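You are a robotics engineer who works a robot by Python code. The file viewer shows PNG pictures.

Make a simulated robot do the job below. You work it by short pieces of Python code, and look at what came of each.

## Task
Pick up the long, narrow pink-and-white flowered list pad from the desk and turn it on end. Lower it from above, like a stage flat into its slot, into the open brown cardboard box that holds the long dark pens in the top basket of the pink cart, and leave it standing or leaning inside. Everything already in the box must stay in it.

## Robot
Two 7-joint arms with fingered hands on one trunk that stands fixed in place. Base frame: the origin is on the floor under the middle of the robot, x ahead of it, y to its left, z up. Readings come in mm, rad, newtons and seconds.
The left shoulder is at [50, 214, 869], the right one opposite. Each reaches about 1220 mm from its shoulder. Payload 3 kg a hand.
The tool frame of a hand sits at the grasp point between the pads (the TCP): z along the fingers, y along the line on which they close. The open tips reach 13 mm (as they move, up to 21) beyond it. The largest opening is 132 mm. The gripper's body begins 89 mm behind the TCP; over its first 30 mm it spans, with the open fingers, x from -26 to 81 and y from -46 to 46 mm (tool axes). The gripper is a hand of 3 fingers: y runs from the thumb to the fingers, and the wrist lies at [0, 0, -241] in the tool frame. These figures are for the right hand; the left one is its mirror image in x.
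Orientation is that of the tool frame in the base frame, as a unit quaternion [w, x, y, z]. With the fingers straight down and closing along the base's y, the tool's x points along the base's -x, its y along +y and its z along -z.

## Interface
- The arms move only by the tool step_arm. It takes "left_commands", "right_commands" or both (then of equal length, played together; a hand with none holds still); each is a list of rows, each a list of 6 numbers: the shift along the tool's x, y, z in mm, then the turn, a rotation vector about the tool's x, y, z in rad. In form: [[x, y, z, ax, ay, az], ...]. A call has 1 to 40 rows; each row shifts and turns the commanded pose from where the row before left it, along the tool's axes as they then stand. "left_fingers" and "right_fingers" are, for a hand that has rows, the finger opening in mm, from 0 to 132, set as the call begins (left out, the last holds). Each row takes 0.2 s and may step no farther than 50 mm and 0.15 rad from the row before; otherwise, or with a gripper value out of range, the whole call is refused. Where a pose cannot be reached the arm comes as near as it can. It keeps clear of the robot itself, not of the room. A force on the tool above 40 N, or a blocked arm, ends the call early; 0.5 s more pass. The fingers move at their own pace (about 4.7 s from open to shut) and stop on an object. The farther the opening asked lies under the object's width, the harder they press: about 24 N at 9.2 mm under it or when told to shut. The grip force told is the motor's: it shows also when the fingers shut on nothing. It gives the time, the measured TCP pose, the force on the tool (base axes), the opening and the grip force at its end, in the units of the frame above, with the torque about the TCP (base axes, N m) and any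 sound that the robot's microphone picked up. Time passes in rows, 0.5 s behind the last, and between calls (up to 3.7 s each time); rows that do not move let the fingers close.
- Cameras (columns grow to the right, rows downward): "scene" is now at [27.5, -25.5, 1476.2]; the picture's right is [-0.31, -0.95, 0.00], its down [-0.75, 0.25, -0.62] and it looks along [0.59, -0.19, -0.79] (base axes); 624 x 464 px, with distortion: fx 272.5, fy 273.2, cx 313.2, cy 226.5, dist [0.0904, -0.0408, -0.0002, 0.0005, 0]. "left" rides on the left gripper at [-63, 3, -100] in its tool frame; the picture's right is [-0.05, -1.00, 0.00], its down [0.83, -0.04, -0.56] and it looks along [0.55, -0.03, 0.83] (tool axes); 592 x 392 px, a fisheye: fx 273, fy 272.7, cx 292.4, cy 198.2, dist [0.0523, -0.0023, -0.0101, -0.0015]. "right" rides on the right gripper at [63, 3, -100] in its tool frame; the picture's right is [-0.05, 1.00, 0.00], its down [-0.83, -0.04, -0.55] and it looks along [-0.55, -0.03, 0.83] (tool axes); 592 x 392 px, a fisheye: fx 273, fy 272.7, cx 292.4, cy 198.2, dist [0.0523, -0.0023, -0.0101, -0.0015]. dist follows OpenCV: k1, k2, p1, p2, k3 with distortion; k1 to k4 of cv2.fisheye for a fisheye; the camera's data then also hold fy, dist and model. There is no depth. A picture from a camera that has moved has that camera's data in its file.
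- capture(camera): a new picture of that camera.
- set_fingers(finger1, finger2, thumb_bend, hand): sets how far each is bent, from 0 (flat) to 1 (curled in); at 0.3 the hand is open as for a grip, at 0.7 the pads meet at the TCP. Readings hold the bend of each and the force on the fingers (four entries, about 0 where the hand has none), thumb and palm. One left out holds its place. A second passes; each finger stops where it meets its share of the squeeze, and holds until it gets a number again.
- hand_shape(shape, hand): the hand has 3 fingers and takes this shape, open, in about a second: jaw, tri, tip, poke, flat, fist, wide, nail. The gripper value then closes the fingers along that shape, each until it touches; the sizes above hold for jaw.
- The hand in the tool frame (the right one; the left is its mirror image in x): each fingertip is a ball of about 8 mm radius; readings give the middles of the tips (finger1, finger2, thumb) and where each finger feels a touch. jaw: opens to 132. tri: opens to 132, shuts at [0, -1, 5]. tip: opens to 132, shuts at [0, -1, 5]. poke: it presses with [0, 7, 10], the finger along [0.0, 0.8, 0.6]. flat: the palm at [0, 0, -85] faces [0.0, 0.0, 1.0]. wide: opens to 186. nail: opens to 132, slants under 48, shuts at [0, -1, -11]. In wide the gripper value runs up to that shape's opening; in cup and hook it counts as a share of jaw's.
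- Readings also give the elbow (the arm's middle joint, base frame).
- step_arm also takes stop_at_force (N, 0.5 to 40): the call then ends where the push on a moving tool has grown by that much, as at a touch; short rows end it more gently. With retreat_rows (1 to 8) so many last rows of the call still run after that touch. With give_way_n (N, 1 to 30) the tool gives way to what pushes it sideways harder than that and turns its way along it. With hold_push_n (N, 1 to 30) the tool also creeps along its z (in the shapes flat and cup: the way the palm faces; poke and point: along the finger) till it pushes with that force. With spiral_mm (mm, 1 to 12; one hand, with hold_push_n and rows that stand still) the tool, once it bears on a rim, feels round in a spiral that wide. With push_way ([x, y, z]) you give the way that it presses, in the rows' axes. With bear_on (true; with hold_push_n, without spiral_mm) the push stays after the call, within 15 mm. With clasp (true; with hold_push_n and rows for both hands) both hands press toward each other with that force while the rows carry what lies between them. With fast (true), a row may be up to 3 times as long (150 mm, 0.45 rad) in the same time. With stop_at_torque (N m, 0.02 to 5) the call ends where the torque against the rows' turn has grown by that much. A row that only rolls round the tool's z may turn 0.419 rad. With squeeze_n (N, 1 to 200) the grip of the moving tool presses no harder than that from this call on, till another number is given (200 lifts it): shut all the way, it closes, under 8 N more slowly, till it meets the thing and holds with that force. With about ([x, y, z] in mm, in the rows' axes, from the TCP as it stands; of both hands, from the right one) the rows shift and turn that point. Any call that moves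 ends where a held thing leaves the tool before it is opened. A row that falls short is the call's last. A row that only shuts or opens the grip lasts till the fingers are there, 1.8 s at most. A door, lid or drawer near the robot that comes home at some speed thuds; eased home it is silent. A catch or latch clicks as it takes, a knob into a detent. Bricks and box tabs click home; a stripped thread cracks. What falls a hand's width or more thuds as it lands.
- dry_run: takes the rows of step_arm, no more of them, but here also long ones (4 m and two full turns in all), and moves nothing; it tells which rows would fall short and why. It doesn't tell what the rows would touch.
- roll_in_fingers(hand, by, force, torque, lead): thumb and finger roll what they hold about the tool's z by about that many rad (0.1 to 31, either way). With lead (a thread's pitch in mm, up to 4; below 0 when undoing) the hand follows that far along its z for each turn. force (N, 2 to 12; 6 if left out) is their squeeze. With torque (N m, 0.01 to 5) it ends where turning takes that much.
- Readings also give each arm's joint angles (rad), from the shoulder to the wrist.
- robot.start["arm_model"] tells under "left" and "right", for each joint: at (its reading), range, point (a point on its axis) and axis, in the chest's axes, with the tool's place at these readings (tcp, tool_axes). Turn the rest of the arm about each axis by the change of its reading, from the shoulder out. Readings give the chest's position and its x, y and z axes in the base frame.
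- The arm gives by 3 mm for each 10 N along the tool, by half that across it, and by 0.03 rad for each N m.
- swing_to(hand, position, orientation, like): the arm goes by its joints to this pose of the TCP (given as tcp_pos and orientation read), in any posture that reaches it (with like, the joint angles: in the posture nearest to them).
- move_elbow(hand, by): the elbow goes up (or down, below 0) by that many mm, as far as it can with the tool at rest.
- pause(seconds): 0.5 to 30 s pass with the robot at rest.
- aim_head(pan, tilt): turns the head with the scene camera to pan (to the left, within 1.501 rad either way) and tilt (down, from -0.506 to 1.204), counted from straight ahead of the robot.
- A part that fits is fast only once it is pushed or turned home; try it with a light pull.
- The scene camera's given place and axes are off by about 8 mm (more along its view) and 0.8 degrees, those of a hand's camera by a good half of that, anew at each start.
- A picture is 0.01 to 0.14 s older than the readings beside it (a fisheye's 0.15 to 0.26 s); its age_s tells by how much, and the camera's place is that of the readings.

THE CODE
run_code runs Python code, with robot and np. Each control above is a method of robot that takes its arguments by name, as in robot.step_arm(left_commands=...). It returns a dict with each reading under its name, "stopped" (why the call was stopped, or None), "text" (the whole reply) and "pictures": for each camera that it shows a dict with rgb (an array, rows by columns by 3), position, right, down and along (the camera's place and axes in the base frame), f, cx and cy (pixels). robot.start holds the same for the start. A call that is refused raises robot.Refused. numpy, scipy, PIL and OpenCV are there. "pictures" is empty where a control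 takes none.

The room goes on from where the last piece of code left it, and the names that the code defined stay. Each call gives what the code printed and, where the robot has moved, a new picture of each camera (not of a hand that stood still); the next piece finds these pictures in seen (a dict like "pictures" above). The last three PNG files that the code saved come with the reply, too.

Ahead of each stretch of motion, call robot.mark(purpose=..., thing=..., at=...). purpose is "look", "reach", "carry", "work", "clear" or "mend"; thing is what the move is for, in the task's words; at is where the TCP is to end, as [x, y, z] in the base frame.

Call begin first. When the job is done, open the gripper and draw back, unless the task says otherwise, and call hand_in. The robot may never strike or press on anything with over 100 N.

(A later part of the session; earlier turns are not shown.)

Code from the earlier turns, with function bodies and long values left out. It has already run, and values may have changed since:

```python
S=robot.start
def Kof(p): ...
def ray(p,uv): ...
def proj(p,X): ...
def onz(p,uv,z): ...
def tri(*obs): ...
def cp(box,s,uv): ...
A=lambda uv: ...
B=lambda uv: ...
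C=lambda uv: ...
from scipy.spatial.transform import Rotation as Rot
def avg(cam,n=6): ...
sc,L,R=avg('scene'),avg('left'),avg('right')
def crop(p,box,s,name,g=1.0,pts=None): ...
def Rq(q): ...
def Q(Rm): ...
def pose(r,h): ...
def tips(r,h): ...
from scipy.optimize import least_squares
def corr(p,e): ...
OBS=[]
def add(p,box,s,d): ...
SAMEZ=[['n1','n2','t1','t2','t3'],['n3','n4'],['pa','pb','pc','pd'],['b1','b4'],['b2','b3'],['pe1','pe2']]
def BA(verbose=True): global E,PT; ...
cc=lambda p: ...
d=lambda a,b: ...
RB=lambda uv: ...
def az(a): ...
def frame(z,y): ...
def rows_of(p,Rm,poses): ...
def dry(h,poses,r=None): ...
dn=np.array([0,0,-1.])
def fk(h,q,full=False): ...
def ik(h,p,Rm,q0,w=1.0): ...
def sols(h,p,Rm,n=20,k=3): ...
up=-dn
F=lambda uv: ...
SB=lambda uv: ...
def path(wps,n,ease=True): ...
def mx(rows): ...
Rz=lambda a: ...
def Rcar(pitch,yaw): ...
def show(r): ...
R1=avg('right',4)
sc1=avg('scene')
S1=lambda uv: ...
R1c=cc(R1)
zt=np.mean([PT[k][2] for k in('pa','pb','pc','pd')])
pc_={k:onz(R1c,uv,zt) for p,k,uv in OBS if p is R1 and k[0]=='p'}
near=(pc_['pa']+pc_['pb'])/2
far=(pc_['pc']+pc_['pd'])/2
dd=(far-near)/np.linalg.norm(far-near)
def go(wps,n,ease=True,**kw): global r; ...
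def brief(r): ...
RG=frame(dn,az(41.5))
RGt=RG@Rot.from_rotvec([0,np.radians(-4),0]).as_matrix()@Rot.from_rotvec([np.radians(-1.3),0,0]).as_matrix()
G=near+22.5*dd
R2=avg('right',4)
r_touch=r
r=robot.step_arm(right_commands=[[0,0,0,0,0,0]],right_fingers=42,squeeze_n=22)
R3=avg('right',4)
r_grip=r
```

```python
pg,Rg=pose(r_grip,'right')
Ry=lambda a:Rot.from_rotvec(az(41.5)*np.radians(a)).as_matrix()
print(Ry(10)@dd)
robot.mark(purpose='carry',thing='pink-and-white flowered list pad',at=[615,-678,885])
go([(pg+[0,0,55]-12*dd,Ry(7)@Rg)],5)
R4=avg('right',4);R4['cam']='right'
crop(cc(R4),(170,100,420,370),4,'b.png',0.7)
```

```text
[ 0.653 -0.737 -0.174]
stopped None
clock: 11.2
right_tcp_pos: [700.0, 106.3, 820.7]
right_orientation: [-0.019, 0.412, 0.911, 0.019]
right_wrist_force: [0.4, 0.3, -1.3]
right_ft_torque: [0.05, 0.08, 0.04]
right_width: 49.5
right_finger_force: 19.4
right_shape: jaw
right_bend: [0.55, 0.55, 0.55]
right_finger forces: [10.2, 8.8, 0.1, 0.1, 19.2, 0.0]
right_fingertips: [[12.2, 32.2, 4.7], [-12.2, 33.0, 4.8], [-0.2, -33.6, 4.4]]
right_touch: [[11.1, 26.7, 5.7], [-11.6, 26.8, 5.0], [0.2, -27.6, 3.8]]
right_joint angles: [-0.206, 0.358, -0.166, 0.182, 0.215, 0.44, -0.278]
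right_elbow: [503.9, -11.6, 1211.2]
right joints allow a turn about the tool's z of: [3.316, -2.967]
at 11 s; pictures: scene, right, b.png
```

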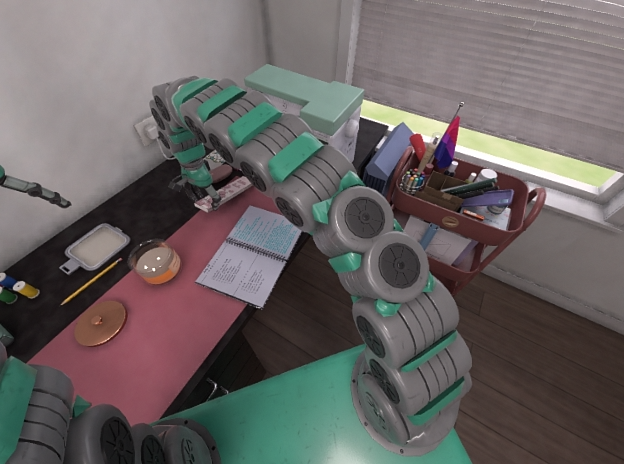

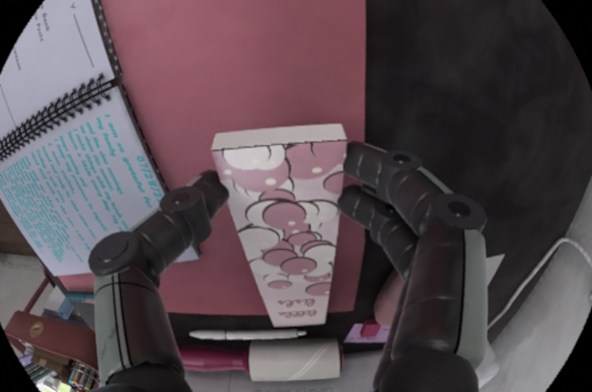

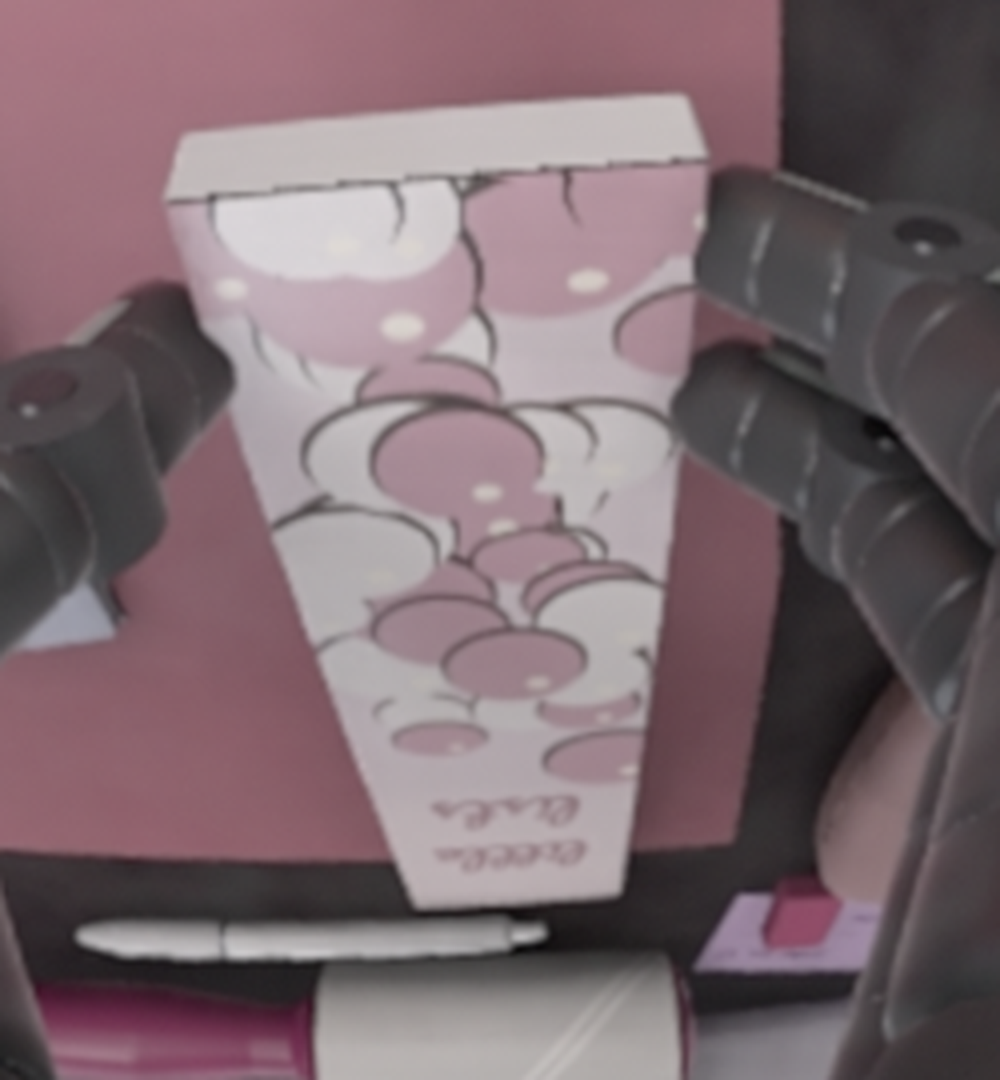

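```python
add(R2,(170,100),5,dict(pb=(243,218),pa=(916,180)))
BA(False); print(E,[PT[k] for k in('pa','pb','pc','pd','b1','b2','b3','b4')])
LEN,WID,THK=231.5,55,12
# pad frame: origin mid of near end's top edge, x toward near (as the tool), y as tool, z into the pad
PADP=dict(pa=(0,WID/2,0),pb=(0,-WID/2,0),pc=(-LEN,-WID/2,0),pd=(-LEN,WID/2,0),qa=(0,WID/2,THK),qb=(0,-WID/2,THK),qc=(-LEN,-WID/2,THK),qd=(-LEN,WID/2,THK))
PADC=np.array(list(PADP.values()),float)
def fitpad(p,rr,box,s,obs):
    pc=cc(p); t,Rm=pose(rr,'right')
    X=np.array([PADP[k] for k in obs],float); U=np.array([cp(box,s,v) for v in obs.values()])
    def f(x): return (proj(pc,t+(Rot.from_rotvec(x[3:]).apply(X)+x[:3])@Rm.T)-U).ravel()
    o=least_squares(f,[22,0,0,0,0,0.]); x=o.x
    Rp=Rot.from_rotvec(x[3:]).as_matrix()
    print('in tool',x[:3],np.degrees(x[3:]),'res',np.abs(o.fun).max())
    print('tips in pad',(np.array(rr['right_fingertips'])-x[:3])@Rp)
    print('corners',t+(PADC@Rp.T+x[:3])@Rm.T)
    return x[:3],Rp
fitpad(R3,r_grip,(170,100),4,dict(pb=(168,184),pa=(705,141),qb=(194,130),qa=(683,93),pc=(412,1013),pd=(636,1003)))
r4=r
tp,Rp=fitpad(R4,r4,(170,100),4,dict(pb=(164,203),pa=(709,158),qb=(183,135),qa=(686,94),pc=(413,911),pd=(622,897)))
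```

```text
{'scene': array([-1.174, -1.871, -0.954, -0.011,  0.013, -0.01 ]), 'left': array([-0.338,  0.059, -0.767, -0.001,  0.003, -0.003]), 'right': array([ 1.765,  0.074, -1.504, -0.016,  0.001, -0.   ])} [array([713.662, 131.855, 764.399]), array([672.235,  95.757, 765.239]), array([826.209, -77.899, 763.537]), array([868.587, -41.063, 764.194]), array([ 588.804, -648.3  ,  776.975]), array([ 651.223, -720.831,  774.371]), array([ 614.735, -753.683,  774.022]), array([ 552.427, -684.03 ,  776.59 ])]
in tool [22.717 -2.259  0.844] [ 1.366  3.918 -0.581] res 1.1850074113774554
tips in pad [[-11.077  34.422   2.296]
 [-35.433  34.957   0.712]
 [-22.813 -31.498   2.741]]
corners [[710.658 130.092 764.822]
 [669.955  93.103 765.034]
 [825.65  -78.22  765.381]
 [866.352 -41.23  765.169]
 [710.636 130.048 752.822]
 [669.933  93.058 753.034]
 [825.627 -78.264 753.381]
 [866.33  -41.275 753.169]]
in tool [20.406 -2.457 -3.177] [ 2.371 11.913 -0.636] res 0.6283741956683002
tips in pad [[ -9.89   34.814   4.546]
 [-33.789  35.244  -0.42 ]
 [-21.517 -31.127   4.475]]
corners [[705.086 138.318 824.297]
 [664.411 101.314 825.406]
 [814.148 -65.05  766.295]
 [854.823 -28.046 765.186]
 [702.85  140.428 812.697]
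 [662.175 103.424 813.806]
 [811.913 -62.94  754.695]
 [852.588 -25.936 753.587]]
at 11 s; pictures: none, as the robot has not moved
```

```python
t4,Rm4=pose(r4,'right')
Rpw=Rm4@Rp; Fp=np.array([-LEN,0,THK]); F0=t4+Rm4@(tp+Rp@Fp)
ax=-Rpw[:,0]; th0=np.degrees(np.arcsin(-ax[2])); hd=np.r_[ax[:2],0]/np.linalg.norm(ax[:2]); hy=np.cross(up,hd)
RY=lambda a:Rot.from_rotvec(hy*np.radians(a)).as_matrix()
print(F0,th0,hd,'mat edge',onz(cc(R4),cp((170,100),4,(380,860)),753)@hd,F0@hd)
piv=t4+Rm4@np.array([0,0,4.6])
def raise_pose(th,drag,back,lift=0):
    pv=F0-drag*hd+[0,0,lift]+RY(th-th0)@(piv-F0); Rn=RY(th-th0+back)@Rm4
    return pv-Rn@np.array([0,0,4.6]),Rn
plan=[(17,6,.5,0),(19,16,2,0),(22,28,4,0),(26,40,6,0),(31,52,7,0),(37,66,7,0),(43,82,7,0),(49,100,7,0),(55,119,7,0),(61,139,7,0),(67,161,7,1),(72,181,7,7),(75.5,195,7,15),(77,201,7,20)]
rp=[raise_pose(*a) for a in plan]
for p,Rn in rp[::3]+rp[-1:]: w=p-241*Rn[:,2]; print(p,w,w@hd)
rows=rows_of(t4,Rm4,rp); print(mx(rows))
car=[((590,0,1030),Rcar(82,-15)),((500,-230,1060),Rcar(85,-45)),((500,-480,1060),Rcar(82,-75)),((600,-660,1020),Rcar(77,-93)),((615,-678,885),Rcar(77,-93))]
print(robot.dry_run(right_commands=rows+rows_of(*rp[-1],car))['text'])
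```

```text
[832.25  -44.438 754.141] 14.793559555640337 [ 0.669 -0.743  0.   ] mat edge 587.0779543822526 589.7956170331545
[697.827 108.715 828.367] [ 709.988   88.167 1068.181] 409.44120388556104
[684.76  123.233 858.258] [ 736.591   58.61  1084.573] 449.2078558016121
[682.427 125.824 907.25 ] [ 778.336   12.229 1096.93 ] 511.608687303452
[680.687 127.757 944.496] [ 810.944  -23.999 1078.975] 560.3498196989951
[677.035 131.815 976.063] [ 825.556  -40.234 1056.198] 582.1921508467738
[676.654 132.239 982.035] [ 826.526  -41.311 1056.194] 583.642208532351
(np.float64(17.5), np.float64(0.105))
right hand would fall short: row 9, 10, 11, 12, 13, 14, 15 (row 9: joint 6 at its end (1 is at the shoulder); short by 6.0 mm and 0.052 rad; another posture of the arm reaches the last pose)
right fingertips at the last pose, as now bent (base frame): [[641.0, -698.0, 896.0], [638.0, -702.0, 873.0], [597.0, -649.0, 885.0]]
at 11 s; pictures: scene
```

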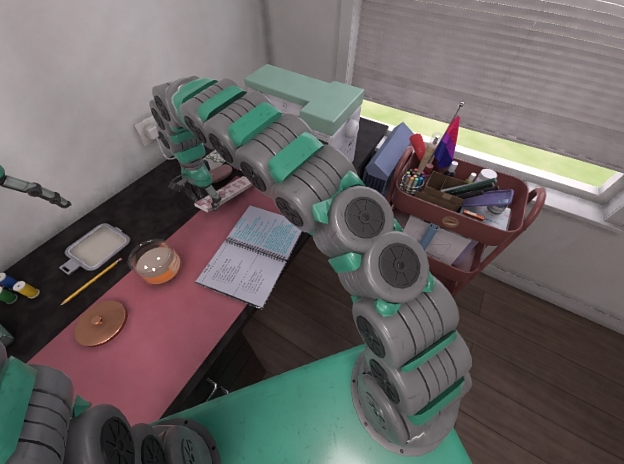

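```python
def raise_pose(th,drag,back,lift=0,yaw=0):
    pv=F0-drag*hd+[0,0,lift]+Rz(yaw)@RY(th-th0)@(piv-F0); Rn=Rz(yaw)@RY(th-th0+back)@Rm4
    return pv-Rn@np.array([0,0,4.6]),Rn
yaws=[0,0,-1,-3,-6,-10,-14,-18,-22,-26,-30,-33,-35,-36]
rp=[raise_pose(*a,y) for a,y in zip(plan,yaws)]
for p,Rn in rp[::3]+rp[-1:]: w=p-241*Rn[:,2]; print(p,w,w@hd)
rows=rows_of(t4,Rm4,rp); print(mx(rows))
car=[((590,0,1030),Rcar(82,-45)),((520,-230,1060),Rcar(85,-60)),((510,-480,1060),Rcar(82,-80)),((600,-660,1020),Rcar(77,-93)),((615,-678,885),Rcar(77,-93))]
print(robot.dry_run(right_commands=rows+rows_of(*rp[-1],car))['text'])
```

```text
[697.827 108.715 828.367] [ 709.988   88.167 1068.181] 409.44120388556104
[692.144 129.362 858.258] [ 740.523   62.115 1084.573] 449.23251809218357
[711.694 145.551 907.25 ] [ 777.273   12.128 1096.93 ] 510.972205542956
[716.811 146.463 944.496] [ 767.359  -47.035 1078.975] 548.3141936741983
[699.475 140.355 976.063] [ 722.453  -85.767 1056.198] 547.0613667072271
[696.723 139.449 982.035] [ 715.962  -89.049 1056.194] 545.1585866023546
(np.float64(20.0), np.float64(0.126))
every row is in reach
right fingertips at the last pose, as now bent (base frame): [[641.0, -698.0, 896.0], [638.0, -703.0, 872.0], [597.0, -649.0, 884.0]]
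at 11 s; pictures: scene
```

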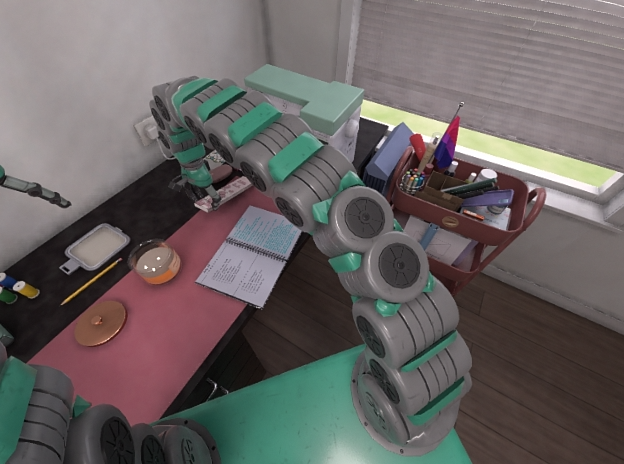

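```python
robot.mark(purpose='carry',thing='pink-and-white flowered list pad',at=[float(v) for v in rp[-1][0]])
r=robot.step_arm(right_commands=rows); brief(r); r5=r
R5=avg('right',4);R5['cam']='right'
crop(cc(R5),(170,100,420,380),4,'b.png',0.7)
```

```text
stopped None
clock: 14.5
right_tcp_pos: [695.6, 137.5, 982.1]
right_orientation: [-0.433, 0.548, 0.594, 0.399]
right_wrist_force: [-0.2, 0.2, -0.5]
right_ft_torque: [0.01, 0.03, 0.02]
right_width: 49.5
right_finger_force: 19.7
right_shape: jaw
right_bend: [0.55, 0.55, 0.55]
right_finger forces: [9.9, 9.5, 0.0, 0.1, 19.3, 0.0]
right_fingertips: [[12.2, 32.2, 4.7], [-12.2, 33.0, 4.8], [-0.2, -33.6, 4.4]]
right_touch: [[10.5, 26.6, 5.0], [-12.0, 26.9, 4.6], [0.2, -28.3, 4.1]]
right_joint angles: [-0.394, 0.319, 0.293, 0.274, 0.929, 0.468, -0.504]
right_elbow: [518.3, -205.6, 1206.1]
right joints allow a turn about the tool's z of: [3.491, -2.618]
at 14 s; pictures: scene, right, b.png
```

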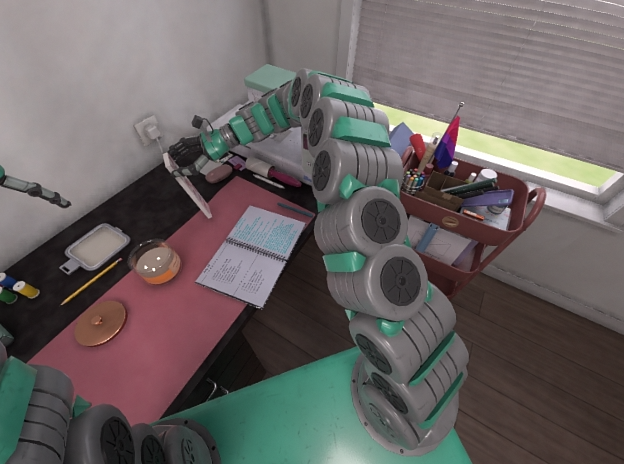

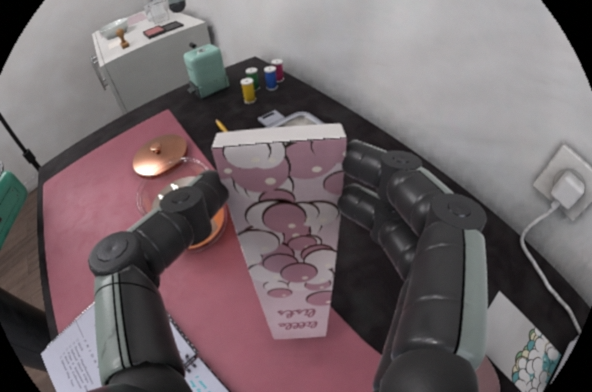

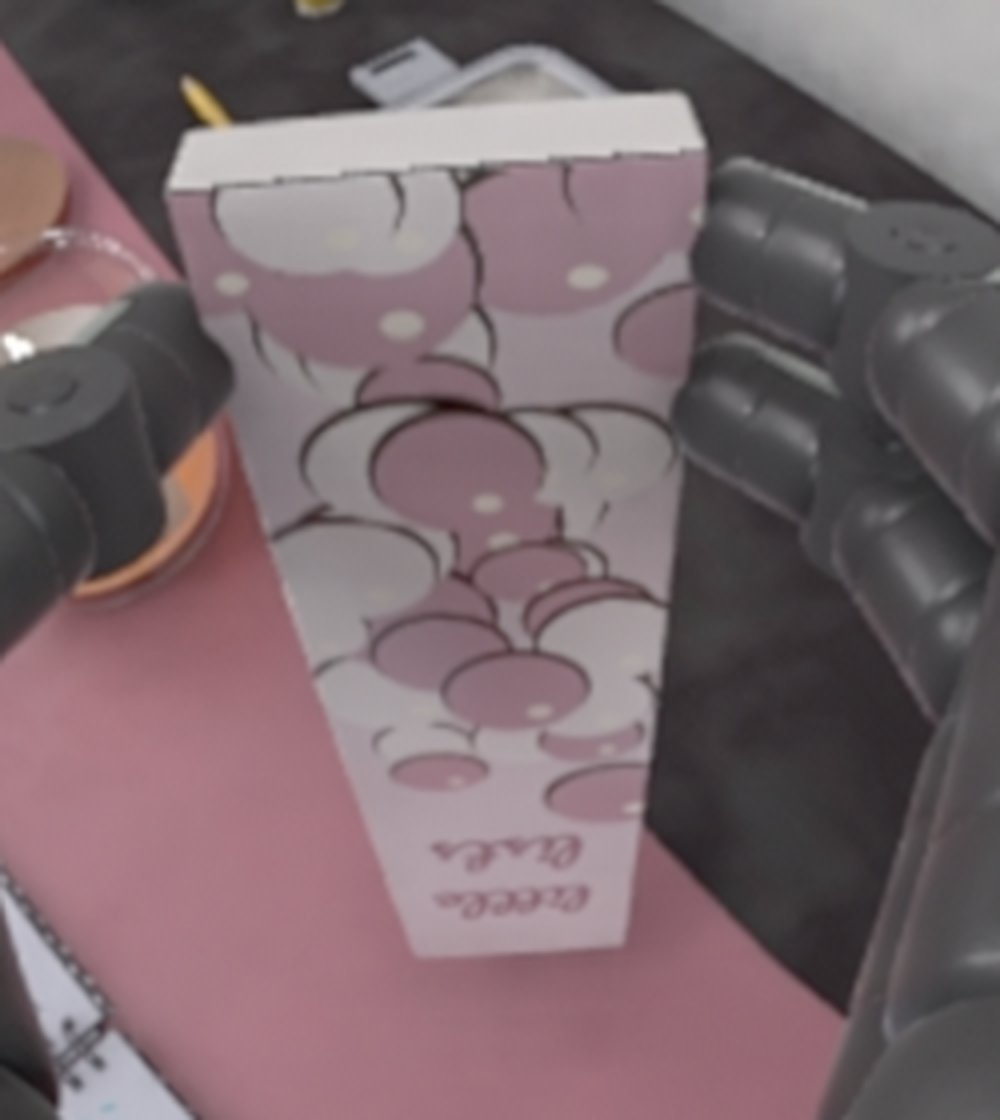

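```python
tp,Rp=fitpad(R5,r5,(170,100),4,dict(pb=(165,192),pa=(707,149),qb=(187,133),qa=(685,93),pc=(418,958),pd=(626,946)))
eu,es=az(41),az(-49)
US=lambda X:np.c_[np.atleast_2d(X)@eu,np.atleast_2d(X)@es,np.atleast_2d(X)[:,2]]
print(US([PT[k] for k in('b1','b2','b3','b4','flag','fc','ft')]))
def place(u,s,z,lean=6,yaw=-5):
    Rw=Rot.from_rotvec(np.cross(up,eu)*np.radians(lean)).as_matrix()@frame(az(41+yaw),az(-49+yaw))
    Rt=Rw@Rp.T; Bc=u*eu+s*es+z*up
    return Bc-Rt@(tp+Rp@np.array([-LEN,0,THK/2])),Rt
H=place(-5,912,812); print(H)
t5,Rm5=pose(r5,'right')
Rv=lambda yaw,lean:place(0,0,0,lean,0)[1] if yaw==0 else Rz(yaw)@place(0,0,0,lean,0)[1]
wps=[((600,10,1030),Rv(44,6)),((510,-230,1055),Rv(28,3)),((515,-520,1050),Rv(6,4)),H]
pp=path([(t5,Rm5)]+wps,26); rows=rows_of(t5,Rm5,pp); print(mx(rows))
for p,Rn in pp[::2]: print(US(p)[0].round(),US(p-241*Rn[:,2])[0].round(),US(p+Rn@(tp+Rp@np.array([-LEN,0,6])))[0].round())
print(robot.dry_run(right_commands=rows+rows_of(*H,[place(-5,912,740),place(-5,912,665)]))['text'])
```

```text
in tool [23.174 -1.497 -0.392] [ 1.718  8.398 -0.658] res 0.25709314841948583
tips in pad [[-11.911  33.678   2.4  ]
 [-36.07   34.148  -1.084]
 [-23.525 -32.266   2.316]]
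corners [[ 720.902  147.181 1004.376]
 [ 666.251  140.994 1004.182]
 [ 671.329  103.304  775.827]
 [ 725.979  109.492  776.021]
 [ 719.577  158.944 1002.406]
 [ 664.926  152.756 1002.212]
 [ 670.004  115.067  773.857]
 [ 724.654  121.255  774.051]]
[[  19.053  875.569  776.975]
 [  18.576  971.259  774.371]
 [ -30.514  972.114  774.022]
 [ -31.842  878.668  776.59 ]
 [  31.733  994.486 1020.776]
 [  27.102  989.621  987.194]
 [  38.224  958.424  802.838]]
(array([ 604.427, -683.52 , 1020.315]), array([[ 0.203,  0.562,  0.801],
       [ 0.142, -0.827,  0.544],
       [ 0.969,  0.003, -0.248]]))
(np.float64(40.5), np.float64(0.055))
[609. 354. 984.] [ 471.  537. 1058.] [594. 374. 777.]
[ 560.  362. 1001.] [ 410.  538. 1070.] [546. 378. 793.]
[ 486.  378. 1023.] [ 319.  541. 1085.] [475. 388. 815.]
[ 414.  402. 1039.] [ 233.  551. 1096.] [406. 408. 831.]
[ 344.  436. 1048.] [ 150.  569. 1100.] [339. 438. 840.]
[ 276.  477. 1053.] [  71.  594. 1102.] [273. 478. 844.]
[ 212.  526. 1056.] [  -4.  623. 1103.] [210. 525. 847.]
[ 152.  580. 1057.] [ -73.  654. 1105.] [150. 579. 849.]
[ 100.  640. 1057.] [-131.  689. 1105.] [ 97. 639. 848.]
[  59.  706. 1053.] [-176.  731. 1103.] [ 54. 705. 844.]
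[  32.  778. 1044.] [-203.  782. 1097.] [ 24. 777. 835.]
[  16.  854. 1031.] [-218.  840. 1088.] [  5. 854. 823.]
[   9.  906. 1022.] [-223.  880. 1081.] [ -4. 906. 813.]
every row is in reach
right fingertips at the last pose, as now bent (base frame): [[631.0, -704.0, 886.0], [627.0, -709.0, 862.0], [591.0, -652.0, 874.0]]
at 14 s; pictures: scene
```

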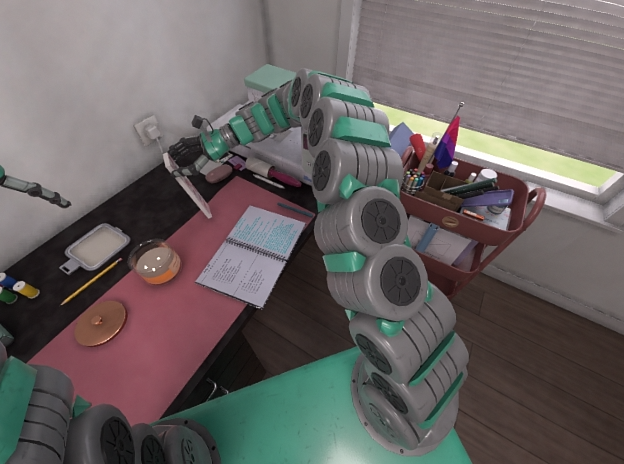

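```python
robot.mark(purpose='carry',thing='pink-and-white flowered list pad',at=[float(v) for v in H[0]])
r=robot.step_arm(right_commands=rows); brief(r); r6=r
R6=avg('right',5);R6['cam']='right'; sc6=avg('scene',4);sc6['cam']='scene'
def padw(rr):
    t,Rm=pose(rr,'right'); return t+(PADC@Rp.T+tp)@Rm.T
print(US(padw(r)))
crop(cc(R6),(150,100,450,392),4,'a.png',0.6,[PT[k] for k in('b1','b2','b3','b4','mo','mg','ml','mr','mp','ft','flag','fc')]+list(padw(r)))
crop(cc(sc6),(380,80,560,260),6,'b.png',0.6)
```

```text
stopped None
clock: 20.1
right_tcp_pos: [606.6, -681.2, 1020.6]
right_orientation: [-0.183, 0.754, 0.236, 0.585]
right_wrist_force: [0.3, 0.8, -2.5]
right_ft_torque: [0.03, -0.01, 0.01]
right_width: 49.5
right_finger_force: 19.8
right_shape: jaw
right_bend: [0.55, 0.55, 0.55]
right_finger forces: [9.9, 9.4, 0.0, 0.0, 19.3, 0.1]
right_fingertips: [[12.2, 32.2, 4.7], [-12.2, 33.0, 4.8], [-0.2, -33.6, 4.4]]
right_touch: [[11.3, 26.8, 4.9], [-12.1, 26.8, 4.9], [0.4, -27.9, 4.2]]
right_joint angles: [0.606, 0.354, 0.415, 0.169, 0.855, 0.586, -0.361]
right_elbow: [246.4, -646.5, 1181.0]
right joints allow a turn about the tool's z of: [3.316, -2.793]
[[  14.28   938.584 1043.313]
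 [  18.539  883.75  1042.975]
 [  -5.685  883.289  812.746]
 [  -9.944  938.123  813.084]
 [  26.178  939.516 1042.059]
 [  30.437  884.682 1041.721]
 [   6.213  884.221  811.492]
 [   1.954  939.055  811.831]]
at 20 s; pictures: scene, right, a.png, b.png
```

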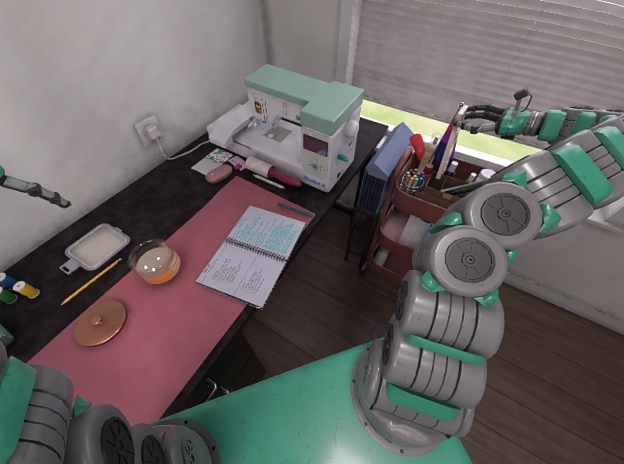

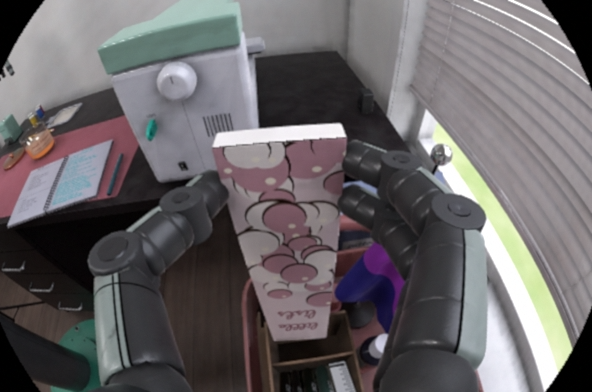

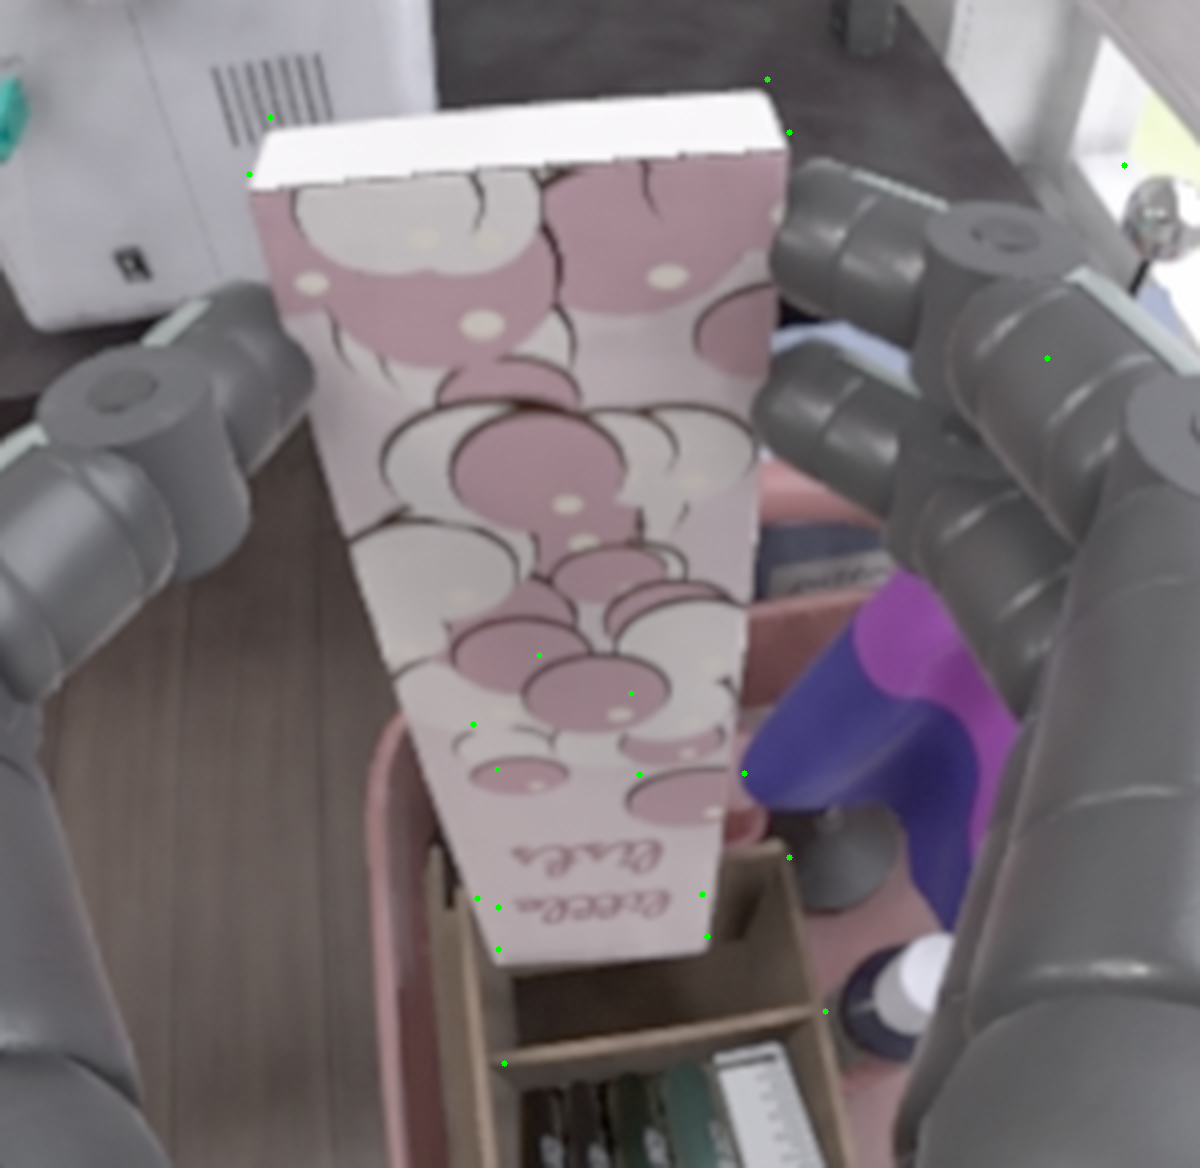

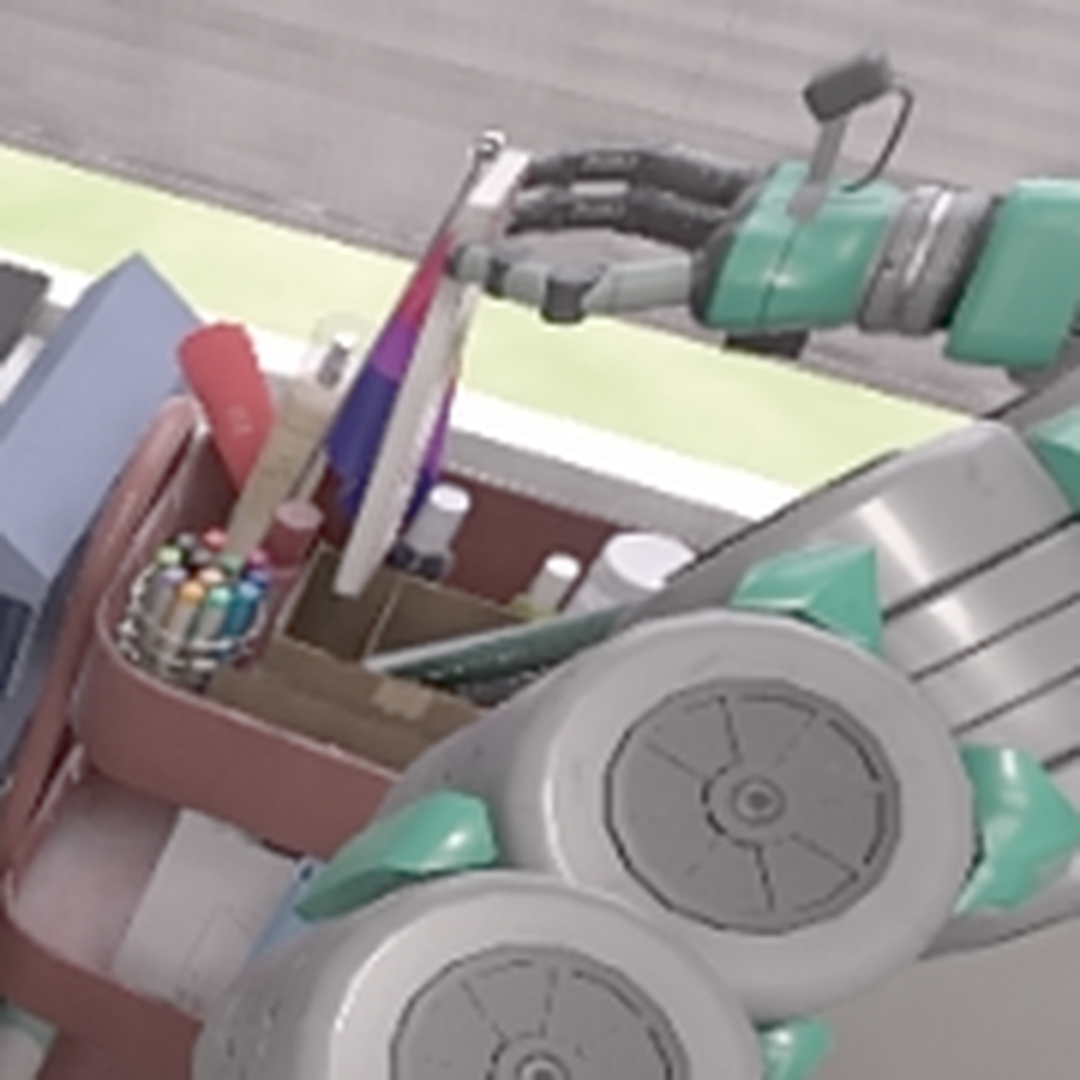

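```python
for p,rr in ((R,S),(R3,r_grip),(R4,r4),(R5,r5),(R6,r6)):
    t,Rm=pose(rr,'right'); print((p['position']-t)@Rm,p['along']@Rm,p['right']@Rm)
c=robot.capture(camera='right'); print(c['text'])
add(R6,(150,100),4,dict(b2=(781,846),b3=(814,1012),b4=(486,1063),flag=(1168,218)))
BA(False); print(E)
print(US([PT[k] for k in('b1','b2','b3','b4','flag','fc','ft')]))
crop(cc(R6),(240,280,400,392),8,'a.png',0.5,[PT[k] for k in('b1','b2','b3','b4')]+[PT[k]*[1,1,0]+[0,0,675] for k in('b1','b2','b3','b4')])
crop(cc(sc6),(410,150,470,210),16,'b.png',0.6,[PT[k] for k in('b1','b2','b3','b4')]+list(padw(r)))
```

```text
[  61.988    3.815 -101.782] [-0.556 -0.029  0.831] [-0.051  0.999  0.001]
[  63.594    3.8   -100.322] [-0.555 -0.029  0.831] [-0.053  0.999 -0.   ]
[  62.184    3.474 -101.656] [-0.555 -0.028  0.831] [-0.05   0.999  0.001]
[  64.083    4.444 -100.174] [-0.552 -0.028  0.833] [-0.052  0.999 -0.001]
[  63.113    4.06  -101.268] [-0.555 -0.028  0.831] [-0.051  0.999 -0.001]
taken
{'scene': array([-0.251, -2.075, -2.353, -0.012,  0.01 , -0.01 ]), 'left': array([-1.79 ,  0.661,  0.005, -0.001,  0.002, -0.004]), 'right': array([ 3.336, -3.101, -2.468, -0.02 ,  0.002,  0.   ])}
[[  20.293  872.788  777.933]
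 [  22.04   971.738  772.597]
 [ -29.443  971.315  772.126]
 [ -30.663  875.287  777.812]
 [  34.831 1009.873 1010.67 ]
 [  28.424  989.947  985.212]
 [  39.654  956.961  801.711]]
at 20 s; pictures: a.png, b.png
```

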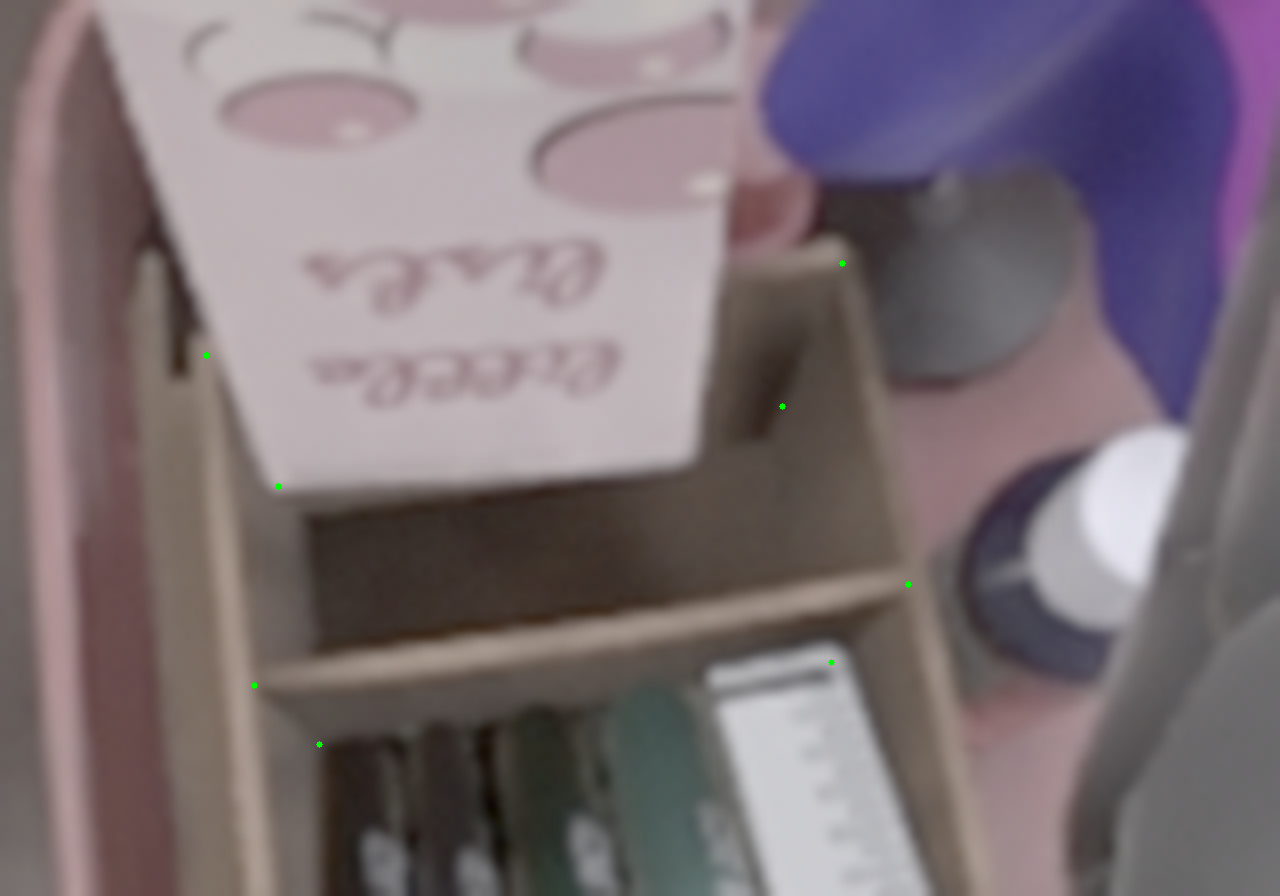

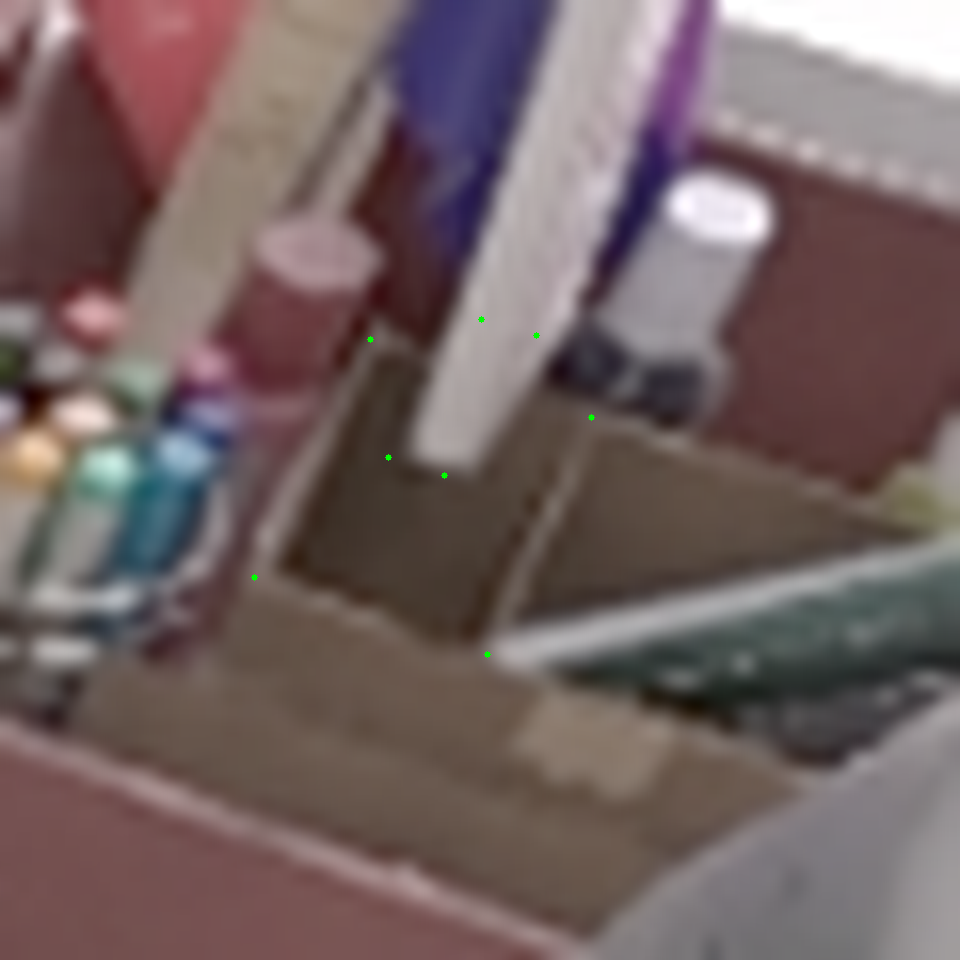

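```python
a6,s6=cc(R6),cc(sc6)
RA=lambda uv:cp((240,280),8,uv); SA=lambda uv:cp((410,150),16,uv)
for k,a,b in [('pc',(272,492),(470,474)),('pd',(696,465),(558,340)),('b2',(838,250),(376,334)),('b3',(910,578),(590,416)),('b4',(248,682),(488,655))]:
    X,e=tri((a6,RA(a)),(s6,SA(b))); print(k,US(X),e)
for k,a in [('pc',(272,492)),('pd',(696,465))]: print(k,US(onz(a6,RA(a),813)))
print('scene pc,qc',US(onz(s6,SA((470,474)),813)),US(onz(s6,SA((408,457)),812)),'b1',US(onz(s6,SA((258,568)),776)))
for k,a in [('b2',(838,250)),('b3',(910,578)),('b4',(248,682)),('b1',(200,340))]: print(k,US(onz(a6,RA(a),776)))
for z in (640,655,670,685): print('floor',US(onz(a6,RA((765,440)),z)),US(onz(a6,RA((303,515)),z)))
F1=lambda uv:cp((150,100),4,uv)
print('flag fold',[US(x[0]) for x in [tri((a6,F1((757,803))),(cc(R),F((368,275)))),tri((a6,F1((745,765))),(cc(R),F((433,345)))),tri((a6,F1((855,625))),(cc(R),F((400,522)))),tri((a6,F1((900,698))),(cc(R),F((322,485))))]])
```

```text
pc [[ -9.991 883.976 814.7  ]] [0.3, 0.3]
pd [[-14.044 939.548 812.8  ]] [0.5, 0.5]
b2 [[ 22.303 970.747 775.7  ]] [1.1, 1.1]
b3 [[-28.879 971.704 772.2  ]] [0.3, 0.3]
b4 [[-30.502 874.494 778.4  ]] [0.4, 0.4]
pc [[ -9.315 883.926 813.   ]]
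pd [[-13.544 939.668 813.   ]]
scene pc,qc [[-10.316 886.096 813.   ]] [[  2.611 885.897 812.   ]] b1 [[ 20.502 878.411 776.   ]]
b2 [[ 23.295 970.983 776.   ]]
b3 [[-29.079 971.075 776.   ]]
b4 [[-29.817 874.324 776.   ]]
b1 [[ 23.415 871.859 776.   ]]
floor [[ 22.823 971.696 640.   ]] [[ 20.987 874.295 640.   ]]
floor [[ 19.825 969.753 655.   ]] [[ 18.048 875.456 655.   ]]
floor [[ 16.828 967.809 670.   ]] [[ 15.109 876.616 670.   ]]
floor [[ 13.83  965.865 685.   ]] [[ 12.17  877.777 685.   ]]
flag fold [array([[ 20.116, 957.716, 832.5  ]]), array([[ 32.501, 956.425, 850.   ]]), array([[ 38.312, 978.701, 894.6  ]]), array([[ 21.272, 986.414, 882.8  ]])]
at 20 s; pictures: none, as the robot has not moved
```

```python
t6,Rm6=pose(r6,'right')
T=t6+3*eu+2*es
robot.mark(purpose='carry',thing='pink-and-white flowered list pad',at=[float(T[0]),float(T[1]),875])
go([(T-[0,0,108],Rm6)],10)
r7=r; R7=avg('right',3);R7['cam']='right'
crop(cc(R7),(150,100,450,392),4,'a.png',0.6)
if r['stopped'] is None:
    go([(T-[0,0,172],Rm6)],20,ease=False,stop_at_force=3)
r8=r; R8=avg('right',4);R8['cam']='right'; sc8=avg('scene',4);sc8['cam']='scene'
print(US(padw(r)))
crop(cc(R8),(150,100,450,392),4,'b.png',0.6)
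crop(cc(sc8),(380,80,560,260),6,'c.png',0.6)
```

```text
stopped None
clock: 22.5
right_tcp_pos: [609.7, -680.6, 914.0]
right_orientation: [-0.181, 0.755, 0.234, 0.586]
right_wrist_force: [0.7, -0.5, -1.4]
right_ft_torque: [0.01, 0.0, -0.01]
right_width: 49.5
right_finger_force: 19.6
right_shape: jaw
right_bend: [0.55, 0.55, 0.55]
right_finger forces: [9.9, 9.5, 0.0, 0.1, 19.3, 0.0]
right_fingertips: [[12.2, 32.2, 4.7], [-12.2, 33.0, 4.8], [-0.2, -33.6, 4.4]]
right_touch: [[10.5, 26.8, 4.8], [-12.0, 27.0, 4.8], [0.0, -28.5, 4.2]]
right_joint angles: [0.555, 0.412, 0.452, 0.168, 0.906, 0.585, -0.518]
right_elbow: [262.9, -654.2, 1110.5]
right joints allow a turn about the tool's z of: [3.491, -2.618]
stopped stopped in row 20 (right hand): the force on the tool changed by as much as was asked; the commanded pose now lies on the row's line, as far along as the tool got
clock: 27.1
right_tcp_pos: [609.9, -681.9, 853.3]
right_orientation: [-0.184, 0.753, 0.237, 0.585]
right_wrist_force: [-0.2, -0.1, -0.4]
right_ft_torque: [0.01, 0.0, 0.04]
right_width: 49.4
right_finger_force: 19.2
right_shape: jaw
right_bend: [0.55, 0.55, 0.55]
right_finger forces: [9.9, 9.6, 0.0, 0.0, 19.3, 0.0]
right_fingertips: [[12.2, 32.2, 4.7], [-12.2, 33.0, 4.8], [-0.2, -33.6, 4.4]]
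right_touch: [[11.7, 27.6, 5.1], [-12.2, 26.9, 4.4], [-0.9, -28.5, 3.9]]
right_joint angles: [0.541, 0.461, 0.454, 0.152, 0.986, 0.597, -0.579]
right_elbow: [278.2, -656.9, 1061.0]
right joints allow a turn about the tool's z of: [3.665, -2.618]
stopped in row 20 (right hand): the force on the tool changed by as much as was asked; the commanded pose now lies on the row's line, as far along as the tool got
[[ 16.366 941.263 876.022]
 [ 20.453 886.416 875.68 ]
 [ -3.481 886.069 645.421]
 [ -7.567 940.916 645.763]
 [ 28.269 942.158 874.783]
 [ 32.355 887.311 874.441]
 [  8.422 886.964 644.182]
 [  4.335 941.811 644.524]]
at 27 s; pictures: scene, right, a.png, b.png, c.png
```

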